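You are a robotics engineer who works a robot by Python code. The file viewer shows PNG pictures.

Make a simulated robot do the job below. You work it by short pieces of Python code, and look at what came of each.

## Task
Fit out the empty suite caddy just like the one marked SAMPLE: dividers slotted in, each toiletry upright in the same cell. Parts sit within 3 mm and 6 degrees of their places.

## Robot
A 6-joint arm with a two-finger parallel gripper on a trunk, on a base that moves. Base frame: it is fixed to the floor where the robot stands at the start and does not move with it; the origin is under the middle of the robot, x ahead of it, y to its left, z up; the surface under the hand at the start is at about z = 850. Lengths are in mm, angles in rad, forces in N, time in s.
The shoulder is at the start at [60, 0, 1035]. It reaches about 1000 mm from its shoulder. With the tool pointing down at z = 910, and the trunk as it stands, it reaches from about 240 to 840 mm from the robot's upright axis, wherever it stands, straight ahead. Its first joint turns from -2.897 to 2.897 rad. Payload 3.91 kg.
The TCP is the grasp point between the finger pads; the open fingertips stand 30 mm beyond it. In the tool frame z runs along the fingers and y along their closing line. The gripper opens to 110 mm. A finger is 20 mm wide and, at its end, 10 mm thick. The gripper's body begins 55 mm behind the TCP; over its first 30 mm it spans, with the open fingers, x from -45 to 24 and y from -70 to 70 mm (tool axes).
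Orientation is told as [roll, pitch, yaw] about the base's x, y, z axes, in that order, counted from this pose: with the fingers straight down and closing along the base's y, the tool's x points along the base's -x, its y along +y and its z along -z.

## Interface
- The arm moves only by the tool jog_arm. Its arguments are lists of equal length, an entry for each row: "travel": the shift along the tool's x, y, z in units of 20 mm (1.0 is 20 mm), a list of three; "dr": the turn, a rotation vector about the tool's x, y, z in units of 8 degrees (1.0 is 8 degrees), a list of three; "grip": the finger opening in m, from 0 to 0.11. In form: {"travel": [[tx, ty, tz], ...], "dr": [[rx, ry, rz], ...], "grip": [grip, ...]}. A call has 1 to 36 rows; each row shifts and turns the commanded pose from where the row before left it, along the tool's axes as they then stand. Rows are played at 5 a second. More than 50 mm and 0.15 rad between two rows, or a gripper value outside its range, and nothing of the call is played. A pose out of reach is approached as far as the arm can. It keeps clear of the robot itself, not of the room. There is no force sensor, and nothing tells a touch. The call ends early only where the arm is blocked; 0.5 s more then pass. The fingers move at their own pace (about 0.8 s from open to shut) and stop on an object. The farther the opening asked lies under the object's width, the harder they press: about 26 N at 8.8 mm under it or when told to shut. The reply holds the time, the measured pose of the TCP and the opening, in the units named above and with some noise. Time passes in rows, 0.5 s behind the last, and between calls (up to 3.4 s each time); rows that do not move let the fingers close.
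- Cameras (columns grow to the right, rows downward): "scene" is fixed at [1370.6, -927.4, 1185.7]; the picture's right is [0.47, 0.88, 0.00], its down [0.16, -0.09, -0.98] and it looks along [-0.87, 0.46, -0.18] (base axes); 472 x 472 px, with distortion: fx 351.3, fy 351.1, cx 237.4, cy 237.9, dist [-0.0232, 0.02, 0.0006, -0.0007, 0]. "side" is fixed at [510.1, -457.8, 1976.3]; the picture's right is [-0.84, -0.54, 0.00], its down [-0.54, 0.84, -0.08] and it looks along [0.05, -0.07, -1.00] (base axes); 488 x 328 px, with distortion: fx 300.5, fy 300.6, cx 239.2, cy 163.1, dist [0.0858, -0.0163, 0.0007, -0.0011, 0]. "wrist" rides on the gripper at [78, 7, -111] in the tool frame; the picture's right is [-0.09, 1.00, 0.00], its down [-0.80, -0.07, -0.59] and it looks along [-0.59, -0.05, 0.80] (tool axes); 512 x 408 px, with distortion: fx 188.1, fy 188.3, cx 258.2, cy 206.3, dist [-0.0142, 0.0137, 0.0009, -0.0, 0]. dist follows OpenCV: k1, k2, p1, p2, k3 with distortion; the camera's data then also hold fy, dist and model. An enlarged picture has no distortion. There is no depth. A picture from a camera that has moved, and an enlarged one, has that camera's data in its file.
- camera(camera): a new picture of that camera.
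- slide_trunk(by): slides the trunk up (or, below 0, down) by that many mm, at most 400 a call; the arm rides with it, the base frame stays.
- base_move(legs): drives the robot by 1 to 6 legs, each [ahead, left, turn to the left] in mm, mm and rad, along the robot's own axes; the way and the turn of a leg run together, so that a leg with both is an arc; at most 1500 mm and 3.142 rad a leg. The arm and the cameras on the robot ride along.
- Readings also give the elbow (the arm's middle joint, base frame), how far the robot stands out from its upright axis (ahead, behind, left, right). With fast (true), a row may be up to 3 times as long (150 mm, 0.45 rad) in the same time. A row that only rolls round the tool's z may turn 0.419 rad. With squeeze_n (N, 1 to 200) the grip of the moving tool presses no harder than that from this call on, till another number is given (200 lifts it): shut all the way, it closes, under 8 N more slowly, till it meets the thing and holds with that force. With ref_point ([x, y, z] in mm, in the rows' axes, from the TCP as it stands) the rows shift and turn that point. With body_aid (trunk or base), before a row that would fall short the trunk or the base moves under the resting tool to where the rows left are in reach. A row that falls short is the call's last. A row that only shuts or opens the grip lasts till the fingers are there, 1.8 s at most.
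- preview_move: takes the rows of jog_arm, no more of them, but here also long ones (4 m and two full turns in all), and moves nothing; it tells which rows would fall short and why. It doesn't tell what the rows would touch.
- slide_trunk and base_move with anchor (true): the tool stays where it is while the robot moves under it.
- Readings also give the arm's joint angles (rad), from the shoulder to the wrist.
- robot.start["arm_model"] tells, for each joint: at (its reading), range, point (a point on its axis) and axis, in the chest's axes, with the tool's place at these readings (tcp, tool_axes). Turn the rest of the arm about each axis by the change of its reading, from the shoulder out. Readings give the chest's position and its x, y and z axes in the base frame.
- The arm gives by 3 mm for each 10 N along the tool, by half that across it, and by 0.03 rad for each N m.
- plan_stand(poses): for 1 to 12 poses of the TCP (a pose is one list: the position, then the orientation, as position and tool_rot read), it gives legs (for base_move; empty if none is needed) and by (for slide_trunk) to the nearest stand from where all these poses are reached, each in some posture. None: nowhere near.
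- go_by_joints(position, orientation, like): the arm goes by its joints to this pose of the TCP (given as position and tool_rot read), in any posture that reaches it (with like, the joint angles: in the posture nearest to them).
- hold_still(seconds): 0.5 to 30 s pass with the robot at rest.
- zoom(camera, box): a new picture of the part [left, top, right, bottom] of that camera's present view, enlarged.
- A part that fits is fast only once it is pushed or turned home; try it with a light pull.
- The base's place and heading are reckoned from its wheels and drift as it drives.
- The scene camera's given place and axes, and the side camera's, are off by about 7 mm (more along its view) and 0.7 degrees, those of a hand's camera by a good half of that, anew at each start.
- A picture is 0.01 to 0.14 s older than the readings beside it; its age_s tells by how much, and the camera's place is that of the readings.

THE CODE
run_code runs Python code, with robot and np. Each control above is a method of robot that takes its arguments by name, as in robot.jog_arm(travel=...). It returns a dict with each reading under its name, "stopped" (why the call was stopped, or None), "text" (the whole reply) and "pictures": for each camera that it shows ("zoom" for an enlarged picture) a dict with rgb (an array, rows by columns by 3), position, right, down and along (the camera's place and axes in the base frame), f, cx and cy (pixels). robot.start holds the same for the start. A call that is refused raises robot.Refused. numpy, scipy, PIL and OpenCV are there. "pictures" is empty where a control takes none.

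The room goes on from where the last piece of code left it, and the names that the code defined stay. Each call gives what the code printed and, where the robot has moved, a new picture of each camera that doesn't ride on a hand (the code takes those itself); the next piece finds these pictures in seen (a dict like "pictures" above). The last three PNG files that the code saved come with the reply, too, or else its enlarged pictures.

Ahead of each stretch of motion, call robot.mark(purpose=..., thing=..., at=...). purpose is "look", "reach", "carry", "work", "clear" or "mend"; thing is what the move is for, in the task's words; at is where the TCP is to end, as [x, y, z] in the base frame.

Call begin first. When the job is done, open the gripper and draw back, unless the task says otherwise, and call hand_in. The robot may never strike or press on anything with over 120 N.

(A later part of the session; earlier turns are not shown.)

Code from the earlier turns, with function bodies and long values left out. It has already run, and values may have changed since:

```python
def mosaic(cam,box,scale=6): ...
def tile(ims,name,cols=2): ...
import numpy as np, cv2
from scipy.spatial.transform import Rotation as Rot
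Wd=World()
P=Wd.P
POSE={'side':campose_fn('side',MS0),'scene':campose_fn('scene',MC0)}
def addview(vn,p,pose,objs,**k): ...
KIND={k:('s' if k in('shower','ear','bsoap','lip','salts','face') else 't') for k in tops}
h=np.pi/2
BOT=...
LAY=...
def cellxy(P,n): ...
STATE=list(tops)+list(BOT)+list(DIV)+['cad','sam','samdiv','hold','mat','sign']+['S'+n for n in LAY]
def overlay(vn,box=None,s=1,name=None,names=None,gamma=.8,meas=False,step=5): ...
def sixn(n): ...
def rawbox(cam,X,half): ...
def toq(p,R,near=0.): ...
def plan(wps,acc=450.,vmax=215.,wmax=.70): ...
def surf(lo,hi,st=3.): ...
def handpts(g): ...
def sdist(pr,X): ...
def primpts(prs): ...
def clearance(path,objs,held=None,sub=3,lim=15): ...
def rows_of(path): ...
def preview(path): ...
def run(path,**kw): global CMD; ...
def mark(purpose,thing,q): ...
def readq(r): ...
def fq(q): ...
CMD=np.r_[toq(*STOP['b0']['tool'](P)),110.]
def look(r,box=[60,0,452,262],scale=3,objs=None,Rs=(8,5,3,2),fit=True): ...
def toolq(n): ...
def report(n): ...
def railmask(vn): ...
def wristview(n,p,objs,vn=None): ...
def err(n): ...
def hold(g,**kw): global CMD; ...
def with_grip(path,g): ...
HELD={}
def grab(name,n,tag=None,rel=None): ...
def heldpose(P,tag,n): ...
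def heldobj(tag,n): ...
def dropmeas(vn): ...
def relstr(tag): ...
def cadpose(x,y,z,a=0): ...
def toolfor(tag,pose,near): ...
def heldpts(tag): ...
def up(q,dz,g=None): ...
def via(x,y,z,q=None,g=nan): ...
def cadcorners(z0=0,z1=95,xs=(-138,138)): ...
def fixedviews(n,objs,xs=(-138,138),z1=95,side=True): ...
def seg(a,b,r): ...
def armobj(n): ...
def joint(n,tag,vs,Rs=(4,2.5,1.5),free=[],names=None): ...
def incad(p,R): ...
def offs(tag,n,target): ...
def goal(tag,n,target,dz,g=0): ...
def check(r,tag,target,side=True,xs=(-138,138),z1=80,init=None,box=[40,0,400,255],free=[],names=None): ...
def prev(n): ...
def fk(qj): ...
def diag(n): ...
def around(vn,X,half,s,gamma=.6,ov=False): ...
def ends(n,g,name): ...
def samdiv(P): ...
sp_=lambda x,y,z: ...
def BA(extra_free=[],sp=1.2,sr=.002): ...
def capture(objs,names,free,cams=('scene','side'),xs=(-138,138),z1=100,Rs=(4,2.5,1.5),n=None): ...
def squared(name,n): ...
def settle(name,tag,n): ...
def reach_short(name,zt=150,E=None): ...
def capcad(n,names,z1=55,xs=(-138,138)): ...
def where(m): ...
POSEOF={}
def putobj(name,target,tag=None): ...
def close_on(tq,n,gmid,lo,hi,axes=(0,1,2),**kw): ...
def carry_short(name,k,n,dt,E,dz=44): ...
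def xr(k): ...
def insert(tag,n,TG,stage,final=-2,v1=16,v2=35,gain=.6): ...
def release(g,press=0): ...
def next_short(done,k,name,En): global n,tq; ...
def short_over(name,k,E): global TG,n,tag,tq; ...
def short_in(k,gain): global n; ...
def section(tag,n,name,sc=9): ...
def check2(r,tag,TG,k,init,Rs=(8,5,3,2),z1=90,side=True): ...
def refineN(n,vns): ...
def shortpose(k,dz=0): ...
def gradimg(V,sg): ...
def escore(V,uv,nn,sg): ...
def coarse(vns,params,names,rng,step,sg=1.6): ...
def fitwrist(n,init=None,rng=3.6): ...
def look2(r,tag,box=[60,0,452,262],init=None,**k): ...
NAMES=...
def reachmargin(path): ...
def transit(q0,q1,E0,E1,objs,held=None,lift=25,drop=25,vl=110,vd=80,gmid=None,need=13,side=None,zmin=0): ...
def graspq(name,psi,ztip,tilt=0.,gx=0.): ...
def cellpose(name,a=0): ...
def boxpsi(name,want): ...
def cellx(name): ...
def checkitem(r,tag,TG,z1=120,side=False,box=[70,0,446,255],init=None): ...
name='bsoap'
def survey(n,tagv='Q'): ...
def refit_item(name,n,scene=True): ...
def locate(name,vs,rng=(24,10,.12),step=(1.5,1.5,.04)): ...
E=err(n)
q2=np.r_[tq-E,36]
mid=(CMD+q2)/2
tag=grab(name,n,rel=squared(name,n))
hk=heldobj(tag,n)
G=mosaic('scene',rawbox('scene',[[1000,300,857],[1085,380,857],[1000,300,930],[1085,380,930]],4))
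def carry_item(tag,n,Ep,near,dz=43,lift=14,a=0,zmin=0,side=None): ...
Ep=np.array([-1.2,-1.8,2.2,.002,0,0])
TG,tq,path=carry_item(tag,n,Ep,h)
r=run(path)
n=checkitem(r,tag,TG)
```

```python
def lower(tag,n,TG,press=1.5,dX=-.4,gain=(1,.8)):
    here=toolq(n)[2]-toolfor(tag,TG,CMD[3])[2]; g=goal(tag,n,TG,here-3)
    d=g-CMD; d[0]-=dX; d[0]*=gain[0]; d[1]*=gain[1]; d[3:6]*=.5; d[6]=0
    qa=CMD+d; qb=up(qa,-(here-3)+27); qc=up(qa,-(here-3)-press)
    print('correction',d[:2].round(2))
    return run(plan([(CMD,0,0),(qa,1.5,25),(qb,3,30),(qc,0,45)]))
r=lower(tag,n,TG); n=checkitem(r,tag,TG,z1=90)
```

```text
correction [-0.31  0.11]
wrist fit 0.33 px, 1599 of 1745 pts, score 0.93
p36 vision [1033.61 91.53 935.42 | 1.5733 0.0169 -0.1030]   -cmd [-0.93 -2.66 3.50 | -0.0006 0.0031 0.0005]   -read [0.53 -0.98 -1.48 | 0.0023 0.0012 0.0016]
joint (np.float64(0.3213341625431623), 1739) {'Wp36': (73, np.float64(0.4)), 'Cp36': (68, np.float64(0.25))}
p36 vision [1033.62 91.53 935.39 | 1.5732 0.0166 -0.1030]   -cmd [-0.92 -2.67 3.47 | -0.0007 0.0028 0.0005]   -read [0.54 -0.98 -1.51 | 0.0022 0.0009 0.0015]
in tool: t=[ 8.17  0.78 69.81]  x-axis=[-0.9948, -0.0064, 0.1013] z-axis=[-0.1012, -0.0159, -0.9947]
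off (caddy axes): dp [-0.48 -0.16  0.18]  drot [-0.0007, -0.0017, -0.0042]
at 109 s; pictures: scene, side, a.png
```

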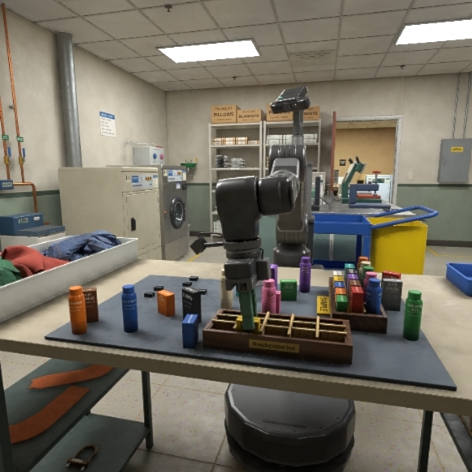

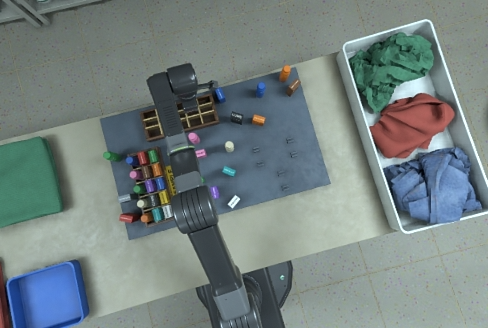

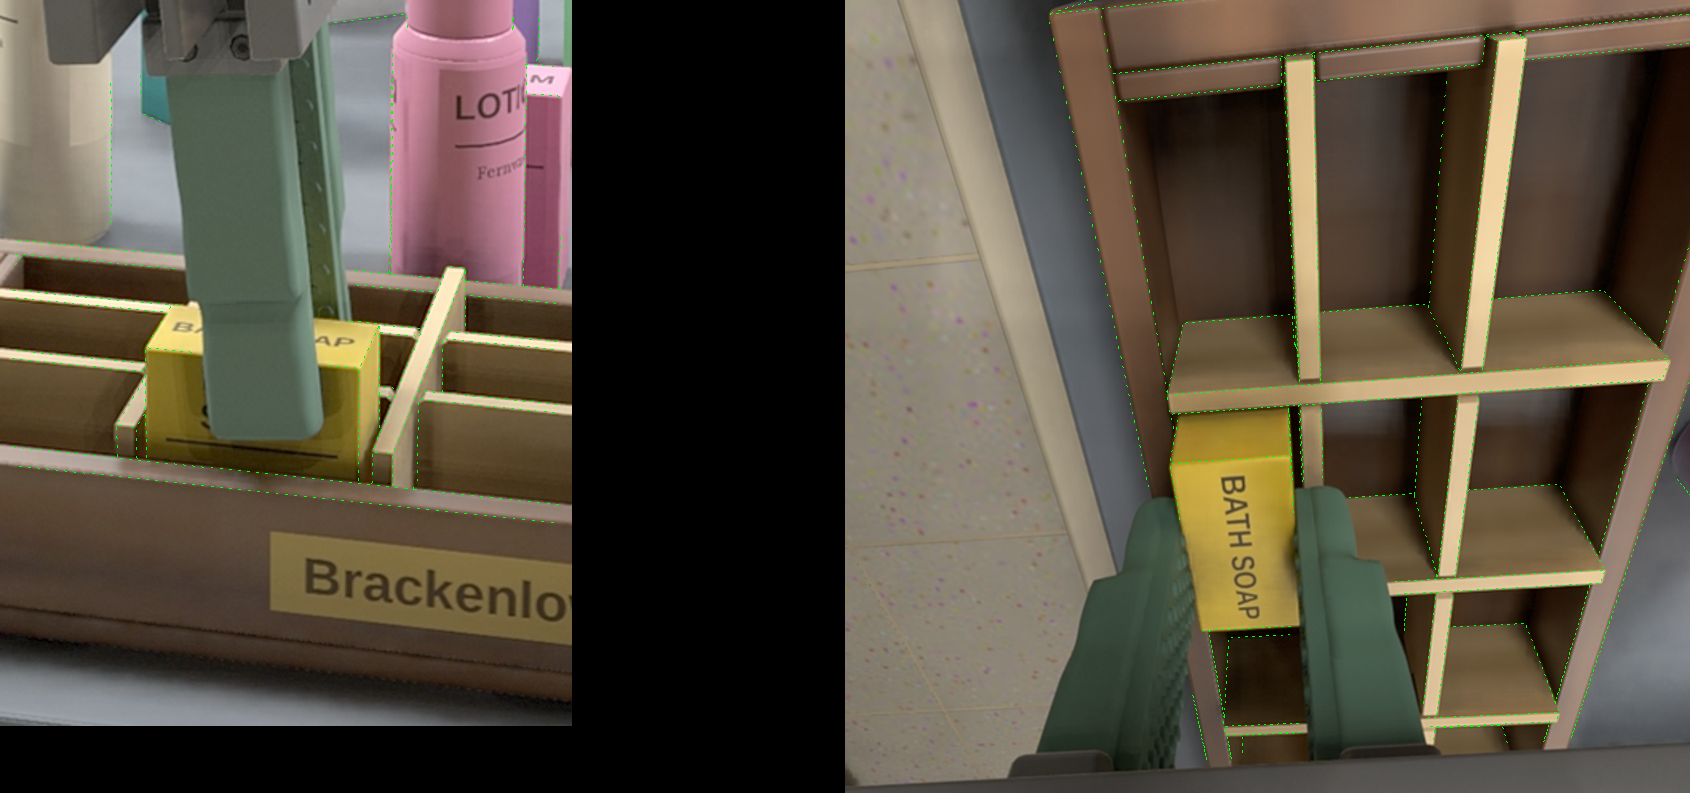

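```python
TOP=dict(s=51.8,t=74.)
def go_over(nxt,psi,ztip,Eg,tilt=0.,g=38,gx=0.,lift=18,grel=32,above=9,side=None):
    """let go of what is held and move to just above the next thing"""
    global n,tq,name,GR
    done=HELD[tag]['name']; putobj(done,heldpose(P,tag,n)); E0=err(n); E0[2]=2
    name=nxt; GR=dict(psi=psi,ztip=ztip,tilt=tilt,gx=gx,g=g)
    tq=itemq(); top=97.8 if name in BOT else TOP[KIND[name]]; qh=up(tq-Eg,top+above+10*abs(np.sin(tilt))-ztip,g)
    c0=CMD.copy(); c0[6]=grel
    path=transit(c0,qh,E0,Eg,STATE,lift=lift,drop=8,vd=90,side=side)
    assert reachmargin(path)>6
    mark('clear',NAMES[done],CMD); release(grel)
    mark('reach',NAMES[name],tq); r=run(path)
    n,_=look2(r,None); sc=refit_item(name,n); tq=itemq(); print('off target',fq(toolq(n)-tq))
    new='N'+done; fr=sixn(new); vs,out=capture(STATE,['cad',new],['cad.x','cad.y','cad.a']+fr,xs=(-138,138),z1=105,n=n,Rs=(3,2,1.5)); print(out); tell(done)
    overlay(vs[0],s=1.5,name='b.png',gamma=.6)
def itemq(): return graspq(name,(np.radians(GR['psi']) if name in BOT else boxpsi(name,GR['psi'])),GR['ztip'],GR['tilt'],GR['gx'])
def tell(m):
    p,R=incad(*POSEOF['N'+m](P)); d=p-np.r_[cellxy(P,m),8]; print('%-7s off its place'%m,d.round(2),'deg',np.degrees(Rot.from_matrix(R).as_euler('xyz')).round(2))
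go_over('shower',8,40.5,np.array([-1.2,-2.4,2,0,-.002,0]),g=33)
```

```text
transit z 113 rows 18 reach margin 18.8 bad {} near {('hand', 'NL1'): 1.9, ('hand', 'Nbsoap'): 4.9, ('hand', 'cad'): 8.7, ('hand', 'Ns1'): 10.3, ('hand', 'shower'): 10.6}
wrist fit 0.37 px, 1730 of 1781 pts, score 0.91
p37 vision [1040.64 -23.32 946.35 | 0.1448 -0.0029 0.0002]   -cmd [-1.66 -2.49 0.63 | -0.0027 -0.0049 0.0002]   -read [-0.90 -0.34 0.97 | 0.0010 0.0015 0.0000]
shower score 0.92 (np.float64(0.35628546337420636), 266) shift [-0.05  0.07 -0.  ]
off target [-0.41 -0.17 18.93 | 0.0005 -0.0029 0.0002]
(np.float64(0.28664691491668476), 1149)
bsoap   off its place [-0.9  -0.17  0.16] deg [ 0.37 -0.24 -0.3 ]
at 115 s; pictures: scene, side, a.png, b.png
```

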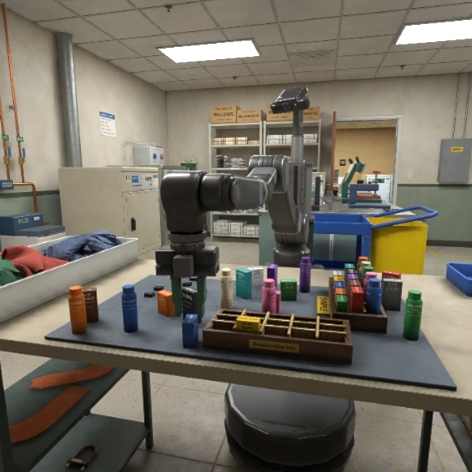

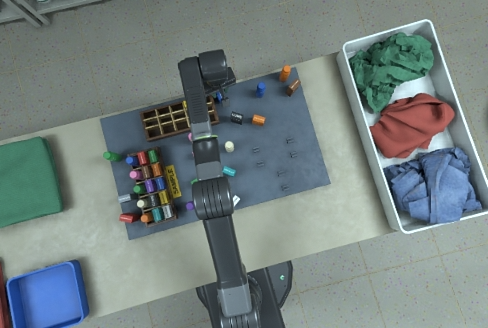

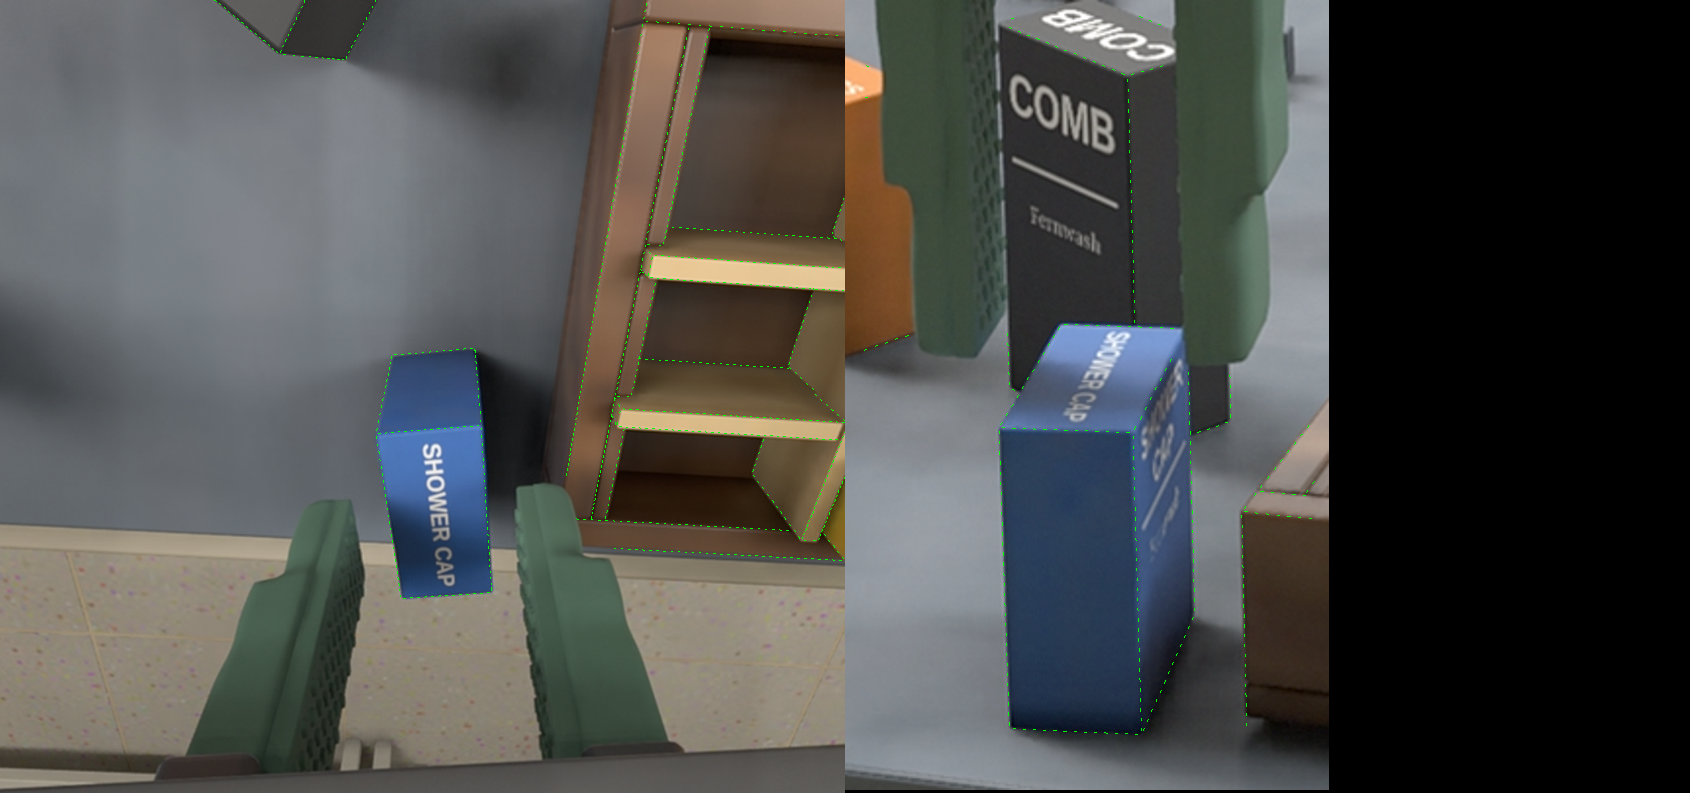

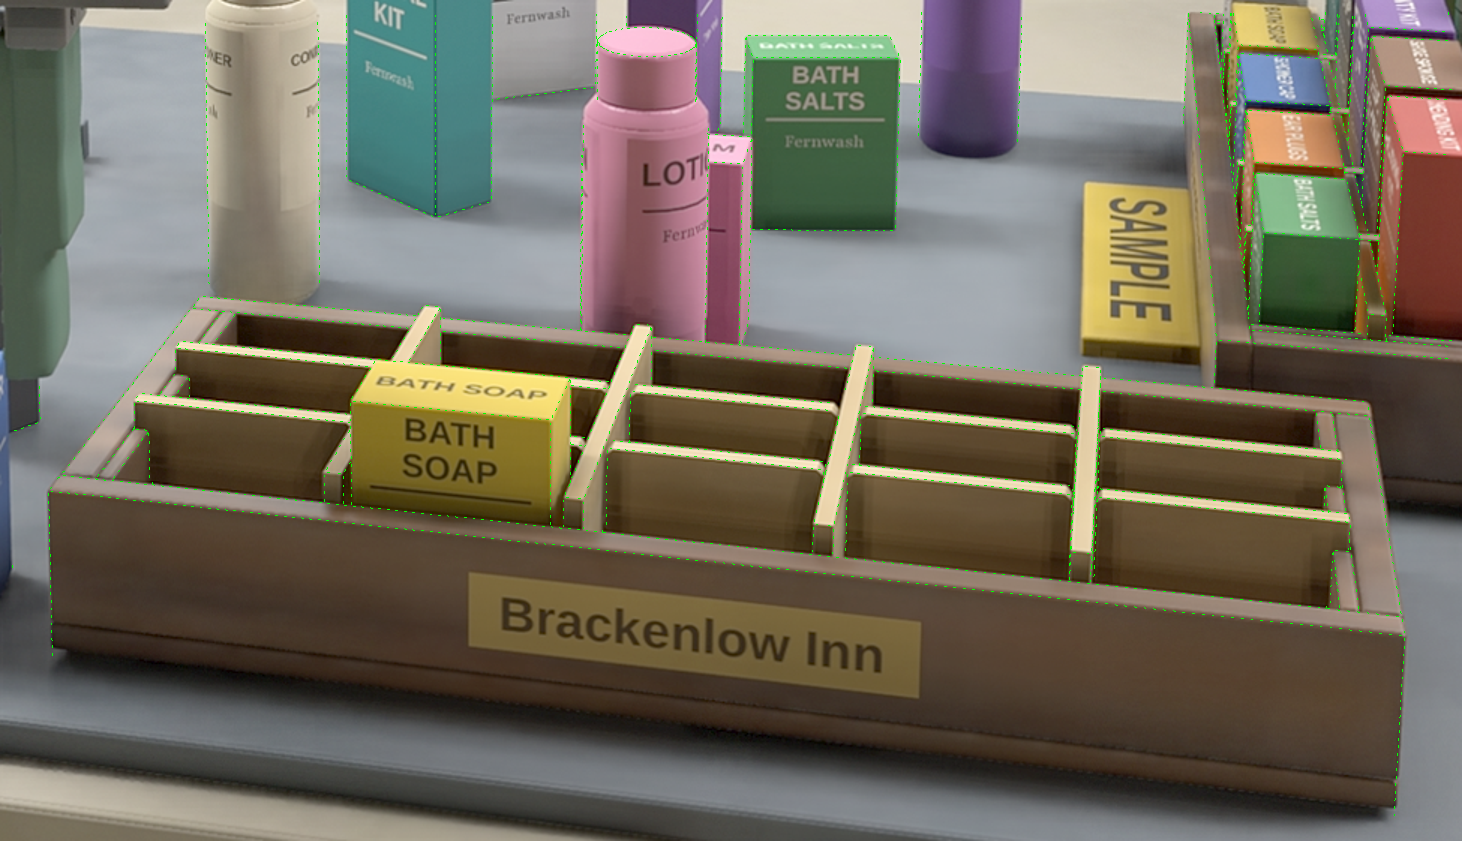

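```python
import inspect
h=np.pi/2
E=err(n); q2=np.r_[tq-E,33]
path=plan([(CMD,0,0),(q2,0,70)])
print(clearance(path+np.r_[E,0],STATE))
r=run(with_grip(path,0)); print(r['text'][-400:])
STATE.remove(name); n,_=look2(r,None); tag=grab(name,n,rel=squared(name,n))
print(tag,n,fq(err(n)))
hk=heldobj(tag,n); Wd.view['W'+n]['objs'].append(hk)
overlay('W'+n,[250,150,900,760],1.3,name='a.png')
```

```text
{('hand', 'cad'): (3.1, 3.0), ('hand', 'shower'): (5.6, 1.3), ('hand', 'NL1'): (13.7, 3.0)}
 [0.098, 1.199, 0.0, 0.363, -0.003, 1.581, -0.225]
elbow: [563.0, -401.9, 1177.6]
joints allow a turn about the tool's z of: [3.142, -2.793]
trunk travel left (down, up): [-393.0, 147.0]
robot x, y, heading: [249.8, -88.9, -0.699]
stands out: [842.0, 280.0, 280.0, 280.0]
chest position: [249.5, -89.0, 976.7]
chest axes: [[0.7644, -0.6447, -0.0022], [0.6447, 0.7644, 0.0004], [0.0015, -0.0017, 1.0]]
wrist fit 0.43 px, 1567 of 1609 pts, score 0.90
p38 vision [1040.94 -22.68 925.76 | 0.1449 0.0035 0.0038]   -cmd [-1.77 -2.01 -1.03 | -0.0021 -0.0015 0.0040]   -read [0.61 0.57 -0.64 | 0.0021 0.0009 0.0026]
Hshower p38 [-1.77 -2.01 -1.03 | -0.0021 -0.0015 0.0040]
at 116 s; pictures: scene, side, a.png
```

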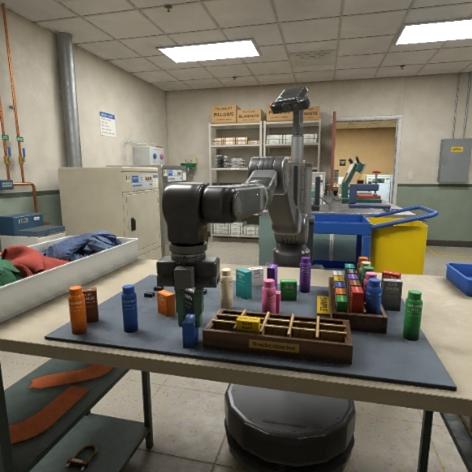

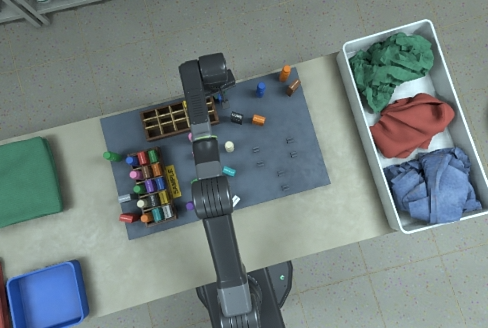

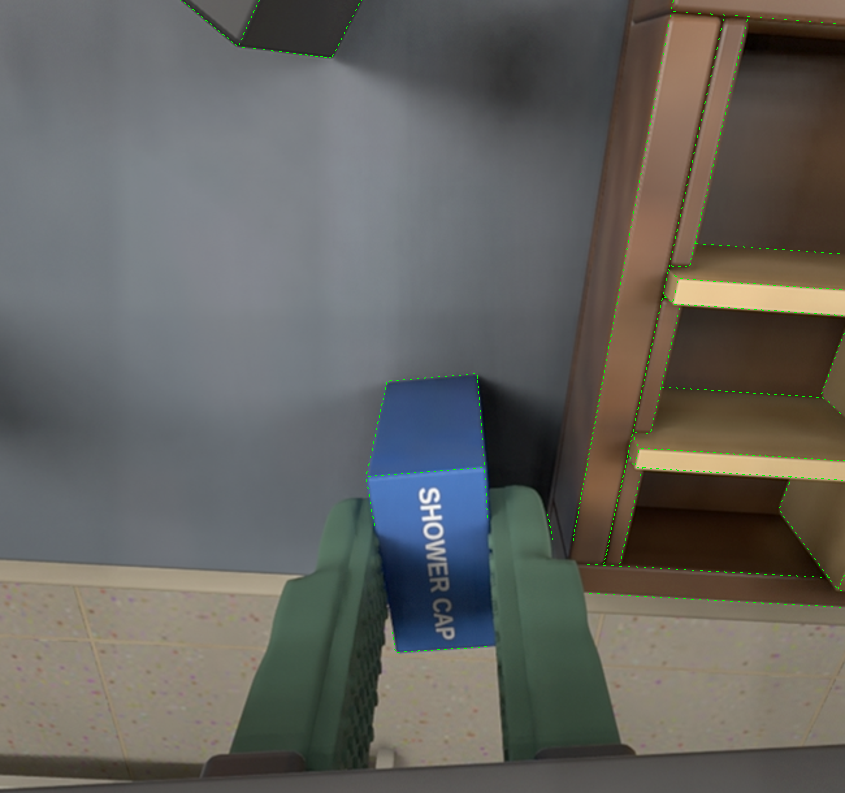

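```python
print(r['text'][:300]); print(LAY)
Ep=np.array([-1.0,-2.2,2,0,-.002,.002])
TG,tq,path=carry_item(tag,n,Ep,near=h,dz=43)
mark('carry',NAMES[name],tq); r=run(path); n=checkitem(r,tag,TG)
```

```text
t: 116.4
position: [766.2, -706.5, 926.9]
tool_rot: [-0.003, 0.002, -0.575]
gripper_width: 21.3
joint angles: [0.098, 1.199, 0.0, 0.363, -0.003, 1.581, -0.225]
elbow: [563.0, -401.9, 1177.6]
joints allow a turn about the tool's z of: [3.142, -2.793]
trunk travel left (down, up): [-393.0, 147.0]
robo
{'face': (0, 0), 'bsoap': (1, 0), 'shower': (2, 0), 'ear': (3, 0), 'salts': (4, 0), 'dental': (0, 1), 'comb': (1, 1), 'vanity': (2, 1), 'shoe': (3, 1), 'mend': (4, 1), 'orange': (0, 2), 'cream': (1, 2), 'green': (2, 2), 'pink': (3, 2), 'blue': (4, 2)}
transit z 146 rows 16 reach margin 13.0 bad {} near {('held', 'mat'): -0.0, ('held', 'NL1'): 7.4, ('held', 'Ns1'): 7.4, ('held', 'Ns4'): 7.5, ('held', 'Nbsoap'): 8.7, ('held', 'cad'): 12.3}
place [1033.93 141.53 933.76 | 1.5700 -0.0000 0.0038]
wrist fit 0.37 px, 1891 of 2036 pts, score 0.94
p39 vision [1033.85 141.14 977.39 | 1.5669 0.0057 -0.0015]   -cmd [-1.08 -2.59 2.63 | -0.0031 0.0037 -0.0033]   -read [1.65 0.35 0.51 | 0.0021 0.0010 0.0011]
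joint (np.float64(0.34696116281424705), 2142) {'Wp39': (92, np.float64(0.27)), 'Cp39': (159, np.float64(0.2))}
p39 vision [1033.85 141.14 977.36 | 1.5669 0.0056 -0.0016]   -cmd [-1.07 -2.59 2.60 | -0.0031 0.0036 -0.0033]   -read [1.66 0.35 0.48 | 0.0021 0.0008 0.0010]
in tool: t=[-0.37  0.06 68.9 ]  x-axis=[-1.0, 0.0031, -0.0049] z-axis=[0.0049, 0.0039, -1.0]
off (caddy axes): dp [ 0.05 -0.25 43.54]  drot [-0.0095, -0.0064, -0.0]
at 121 s; pictures: scene, side, a.png
```

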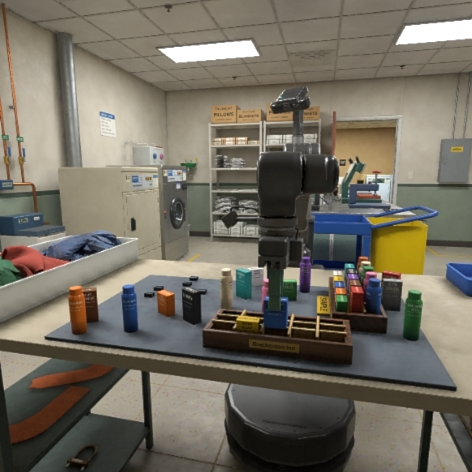

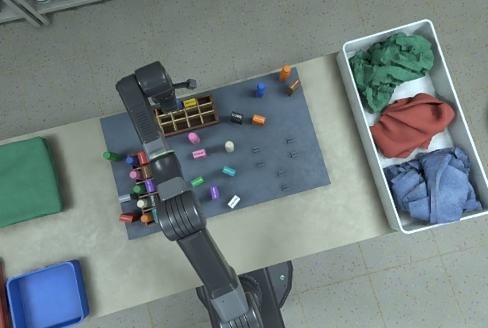

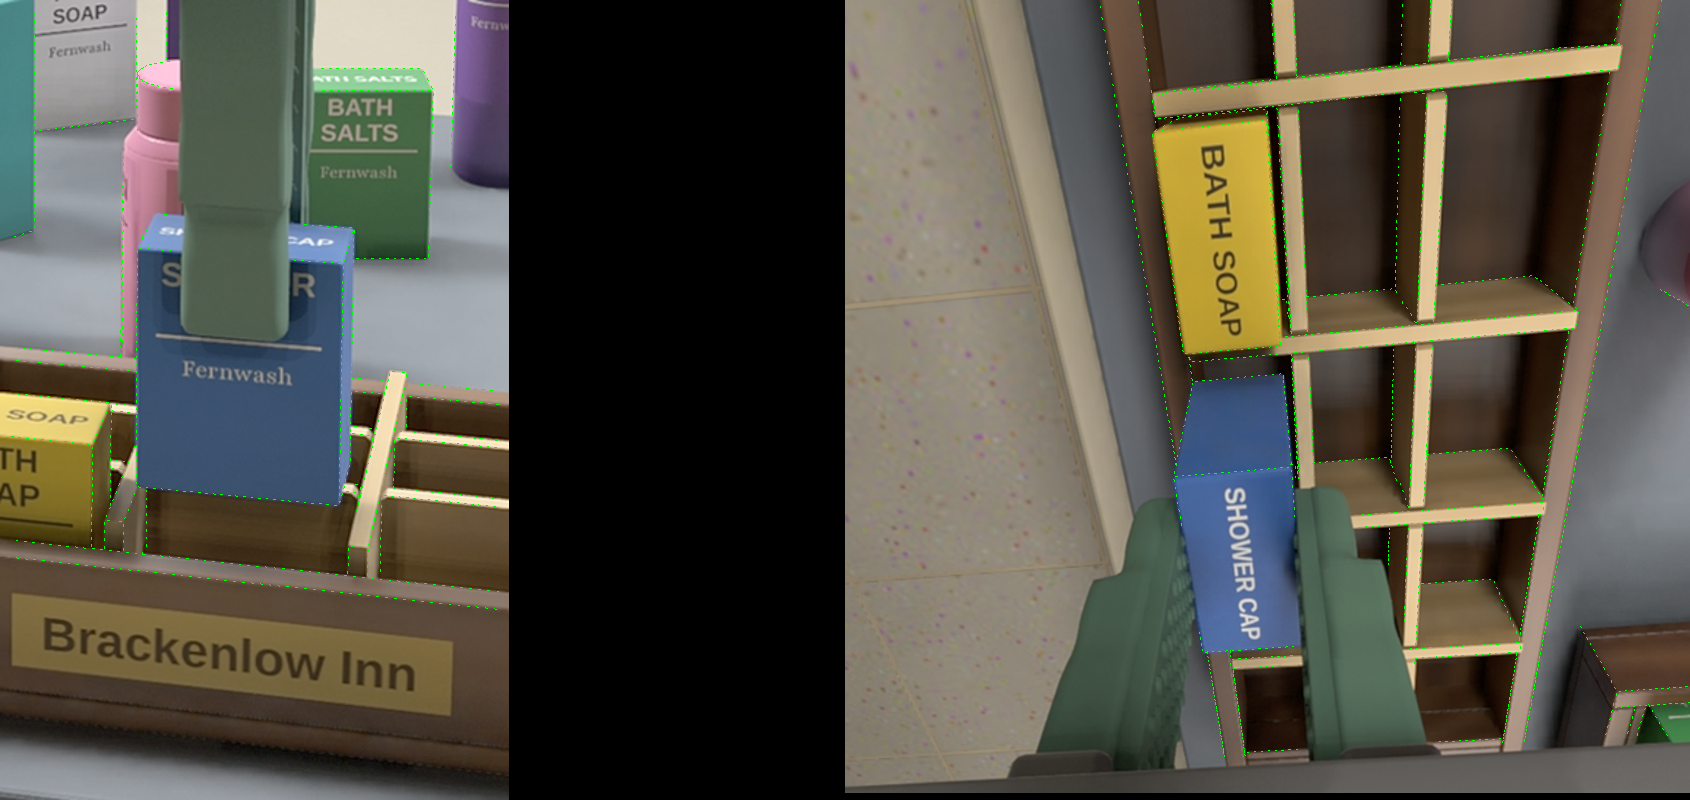

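```python
r=lower(tag,n,TG); n=checkitem(r,tag,TG,z1=90)
```

```text
correction [0.81 0.31]
wrist fit 0.37 px, 1572 of 1744 pts, score 0.95
p40 vision [1035.29 140.35 933.68 | 1.5663 -0.0064 0.0002]   -cmd [-0.44 -3.69 3.96 | -0.0037 -0.0037 -0.0048]   -read [0.73 -0.23 -0.13 | 0.0006 -0.0052 -0.0023]
joint (np.float64(0.34997515383859257), 1702) {'Wp40': (62, np.float64(0.22)), 'Cp40': (67, np.float64(0.3))}
p40 vision [1035.30 140.36 933.67 | 1.5664 -0.0068 0.0001]   -cmd [-0.43 -3.69 3.94 | -0.0036 -0.0040 -0.0049]   -read [0.74 -0.23 -0.15 | 0.0007 -0.0055 -0.0024]
in tool: t=[-0.34  0.68 68.63]  x-axis=[-0.9999, 0.011, -0.0062] z-axis=[0.0061, -0.0081, -0.9999]
off (caddy axes): dp [-0.87 -0.23  0.12]  drot [0.0149, -0.0061, 0.0074]
at 122 s; pictures: scene, side, a.png
```

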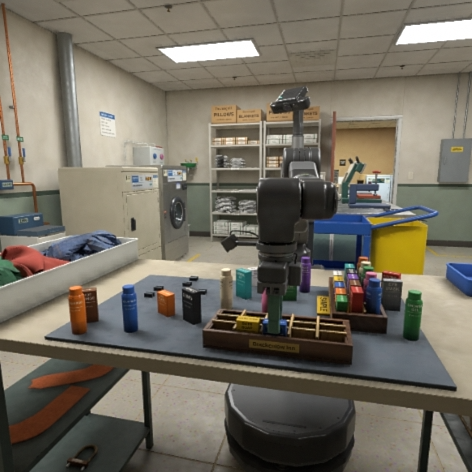

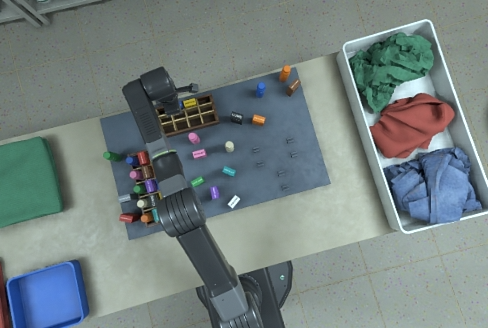

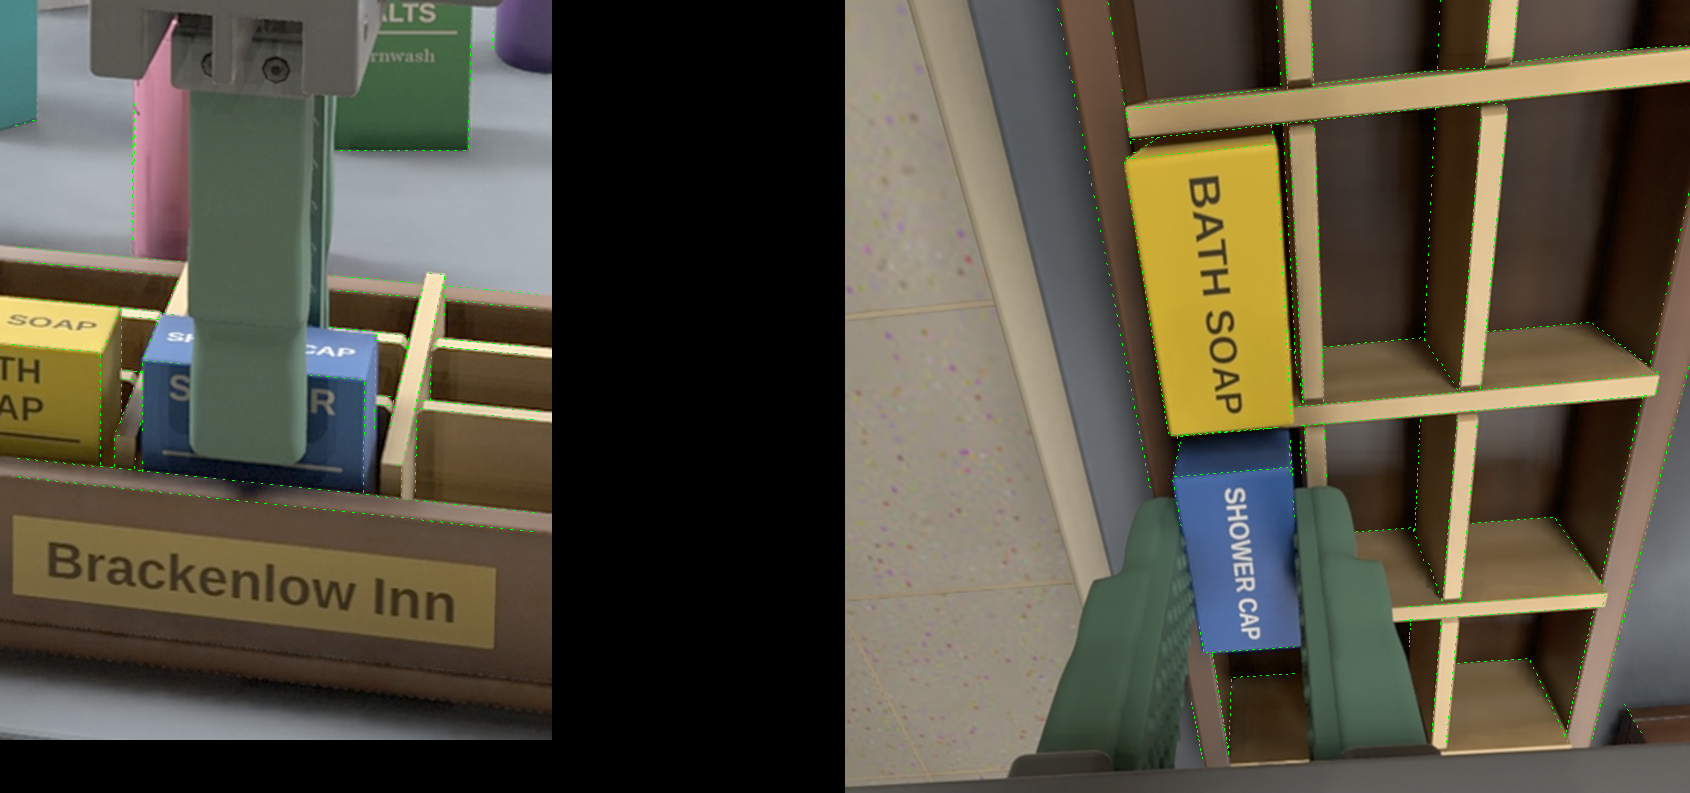

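```python
go_over('ear',58.5,39.5,np.array([-1.3,-2.4,1.0,0,-.002,0]))
```

```text
transit z 122 rows 13 reach margin 31.0 bad {} near {('hand', 'NL1'): 1.0, ('hand', 'Nshower'): 4.6, ('hand', 'cad'): 7.0, ('hand', 'ear'): 12.1, ('hand', 'Ns1'): 12.2}
wrist fit 0.33 px, 500 of 513 pts, score 0.90
p41 vision [912.88 -136.51 947.25 | 1.0194 -0.0036 0.0041]   -cmd [-1.84 -4.34 0.52 | 0.0013 -0.0056 0.0041]   -read [0.01 -1.84 -0.69 | 0.0006 0.0001 0.0019]
ear score 0.97 (np.float64(0.2662530013428897), 246) shift [-0.08  0.04  0.  ]
off target [-0.46 -1.98 20.82 | -0.0004 -0.0036 0.0041]
(np.float64(0.25909782676126336), 1447)
shower  off its place [-1.11  0.07  0.24] deg [ 1.46 -0.13 -0.13]
at 127 s; pictures: scene, side, a.png, b.png
```

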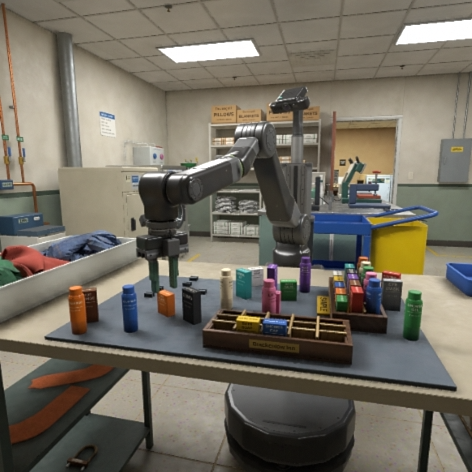

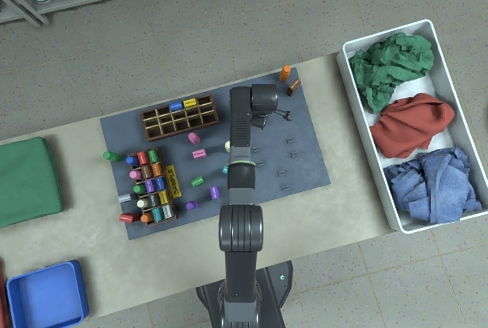

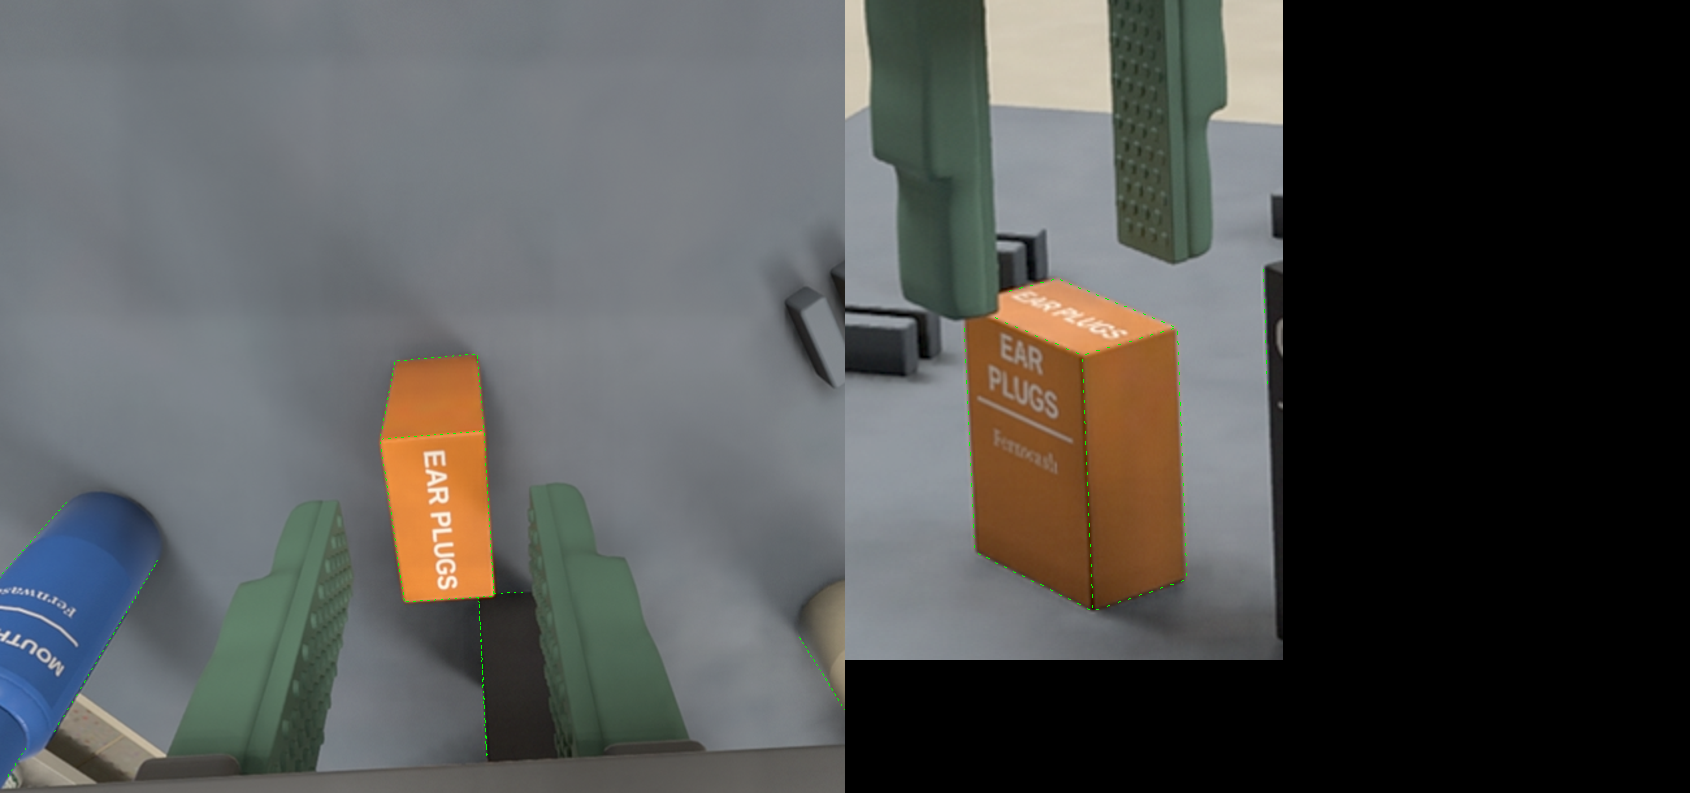

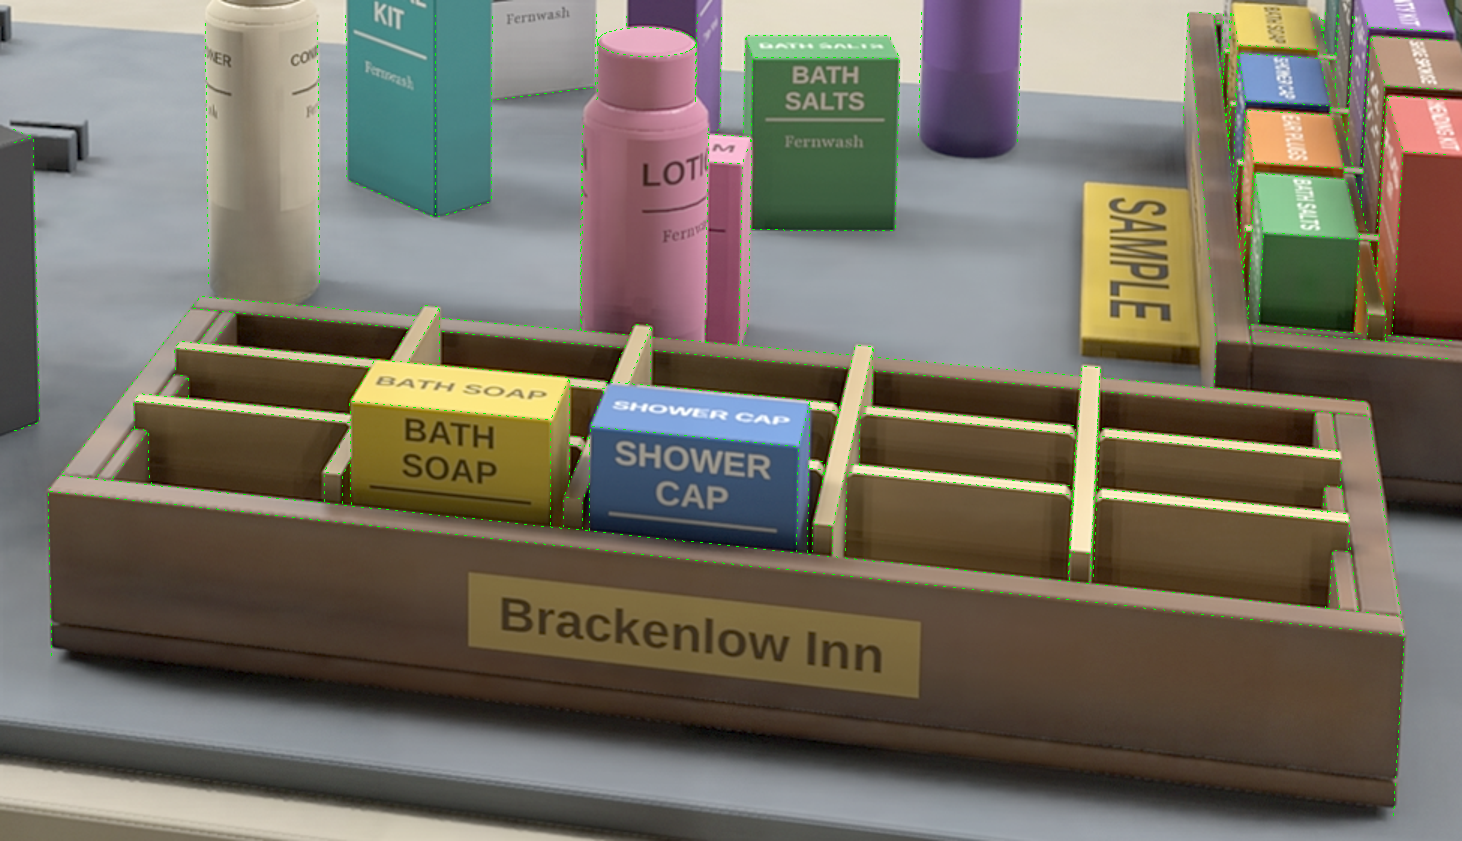

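```python
def pick(v=70,dE=0,rel=None):
    global r,n,tag
    E=err(n)+dE; E[3:]*=.5; q2=np.r_[tq-E,CMD[6]]
    path=plan([(CMD,0,0),(q2,0,v)])
    cl=clearance(path+np.r_[E,0],STATE); print('descent',cl); assert min([x[0] for x in cl.values()]+[9])>1.5
    r=run(with_grip(path,0)); print('grip',r['gripper_width'])
    STATE.remove(name); n,_=look2(r,None); tag=grab(name,n,rel=(rel or squared)(name,n))
    hk=heldobj(tag,n); Wd.view['W'+n]['objs'].append(hk)
    sc=coarse(['W'+n],[tag+'.x',tag+'.y',tag+'.z'],[hk],[2,1,2],[.4,.4,.4]); print('held score',sc,[round(P[tag+'.'+a],2) for a in 'xyz'])
    overlay('W'+n,[250,150,900,760],1.0,name='c.png'); return sc
sc=pick(dE=np.array([0,.5,0,0,0,0]))
assert 19.5<r['gripper_width']<22.5 and sc>.75
Ep=np.array([-1.0,-2.6,2.3,0,.001,-.001])
TG,tq,path=carry_item(tag,n,Ep,near=h,dz=43)
mark('carry',NAMES[name],tq); r=run(path); n=checkitem(r,tag,TG)
```

```text
descent {('hand', 'ear'): (7.9, 1.3)}
grip 20.9
wrist fit 0.25 px, 227 of 247 pts, score 0.81
p42 vision [912.81 -133.86 926.55 | 1.0189 0.0011 -0.0042]   -cmd [-2.37 -3.18 0.65 | -0.0003 -0.0017 -0.0022]   -read [0.51 -0.04 -0.71 | 0.0001 0.0007 -0.0004]
held score 0.955726334455378 [np.float64(-0.4), np.float64(-0.2), np.float64(0.8)]
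transit z 171 rows 14 reach margin 18.3 bad {} near {('held', 'mat'): -0.8, ('held', 'NL1'): 7.4, ('held', 'Ns4'): 7.4, ('held', 'Ns2'): 7.5, ('held', 'Nshower'): 9.4, ('held', 'cad'): 13.5}
place [1033.80 191.81 935.34 | 1.5703 -0.0000 -0.0042]
wrist fit 0.34 px, 2062 of 2191 pts, score 0.94
p43 vision [1034.15 191.29 978.00 | 1.5679 0.0005 -0.0106]   -cmd [-0.66 -3.12 1.95 | -0.0025 0.0015 -0.0074]   -read [0.08 0.75 -0.12 | 0.0001 0.0017 0.0009]
joint (np.float64(0.33372552056405835), 2322) {'Wp43': (92, np.float64(0.31)), 'Cp43': (167, np.float64(0.34))}
p43 vision [1034.17 191.32 977.96 | 1.5679 0.0002 -0.0104]   -cmd [-0.64 -3.09 1.92 | -0.0024 0.0012 -0.0072]   -read [0.10 0.78 -0.15 | 0.0002 0.0014 0.0012]
in tool: t=[ 0.32 -0.49 69.81]  x-axis=[-1.0, 0.0002, 0.0042] z-axis=[-0.0042, 0.0145, -0.9999]
off (caddy axes): dp [-0.21 -0.67 43.23]  drot [-0.0147, -0.0062, -0.0023]
at 132 s; pictures: scene, side, c.png, a.png
```

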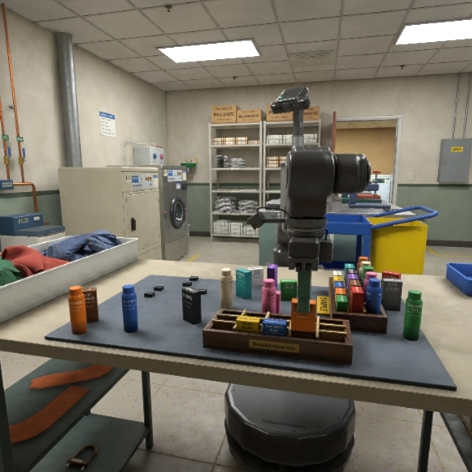

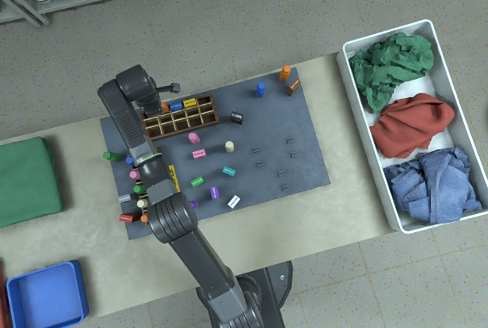

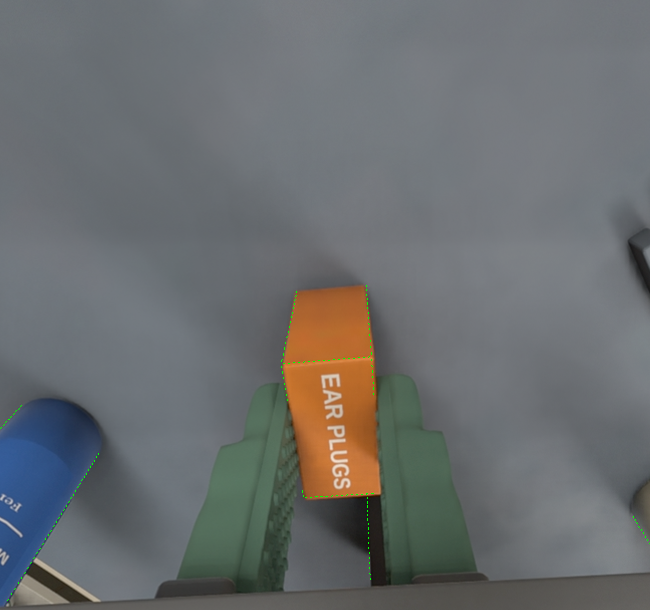

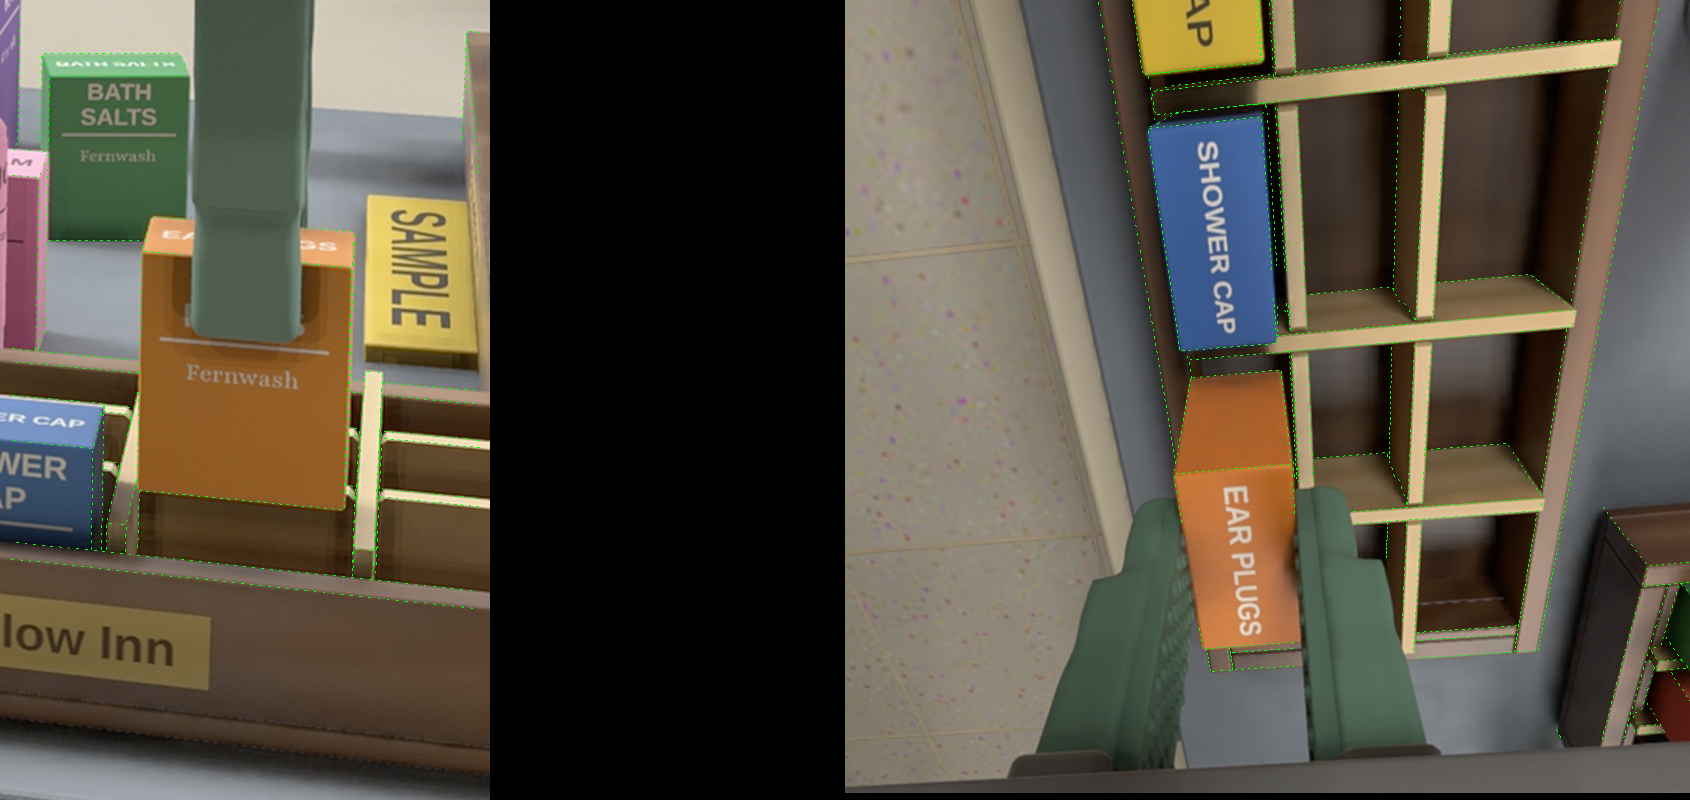

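```python
def lower(tag,n,TG,press=1.5,dX=0.,dY=-.5,gain=(1,1),rg=.5):
    here=toolq(n)[2]-toolfor(tag,TG,CMD[3])[2]; g=goal(tag,n,TG,here-3)
    d=g-CMD; d[0]-=dX; d[1]-=dY; d[0]*=gain[0]; d[1]*=gain[1]; d[3:6]*=rg; d[6]=0
    qa=CMD+d; qb=up(qa,-(here-3)+27); qc=up(qa,-(here-3)-press)
    print('correction',d[:2].round(2),d[3:6].round(4))
    return run(plan([(CMD,0,0),(qa,1.5,25),(qb,3,30),(qc,0,45)]))
r=lower(tag,n,TG); n=checkitem(r,tag,TG,z1=90)
```

```text
correction [0.36 1.14] [ 0.   -0.01  0.  ]
wrist fit 0.34 px, 1898 of 2091 pts, score 0.94
p44 vision [1033.87 193.58 935.30 | 1.5679 -0.0093 0.0010]   -cmd [-1.29 -1.96 3.99 | -0.0035 -0.0010 0.0011]   -read [-0.12 0.45 0.76 | -0.0009 -0.0011 0.0025]
joint (np.float64(0.3326252173901983), 2045) {'Wp44': (63, np.float64(0.29)), 'Cp44': (86, np.float64(0.39))}
p44 vision [1033.87 193.59 935.31 | 1.5679 -0.0093 0.0011]   -cmd [-1.29 -1.95 4.00 | -0.0035 -0.0009 0.0012]   -read [-0.13 0.46 0.77 | -0.0008 -0.0010 0.0026]
in tool: t=[ 0.23 -0.26 69.42]  x-axis=[-1.0, -0.0012, -0.0003] z-axis=[0.0003, 0.0099, -1.0]
off (caddy axes): dp [1.36 0.52 0.96]  drot [-0.0006, 0.0008, -0.0036]
at 134 s; pictures: scene, side, a.png
```

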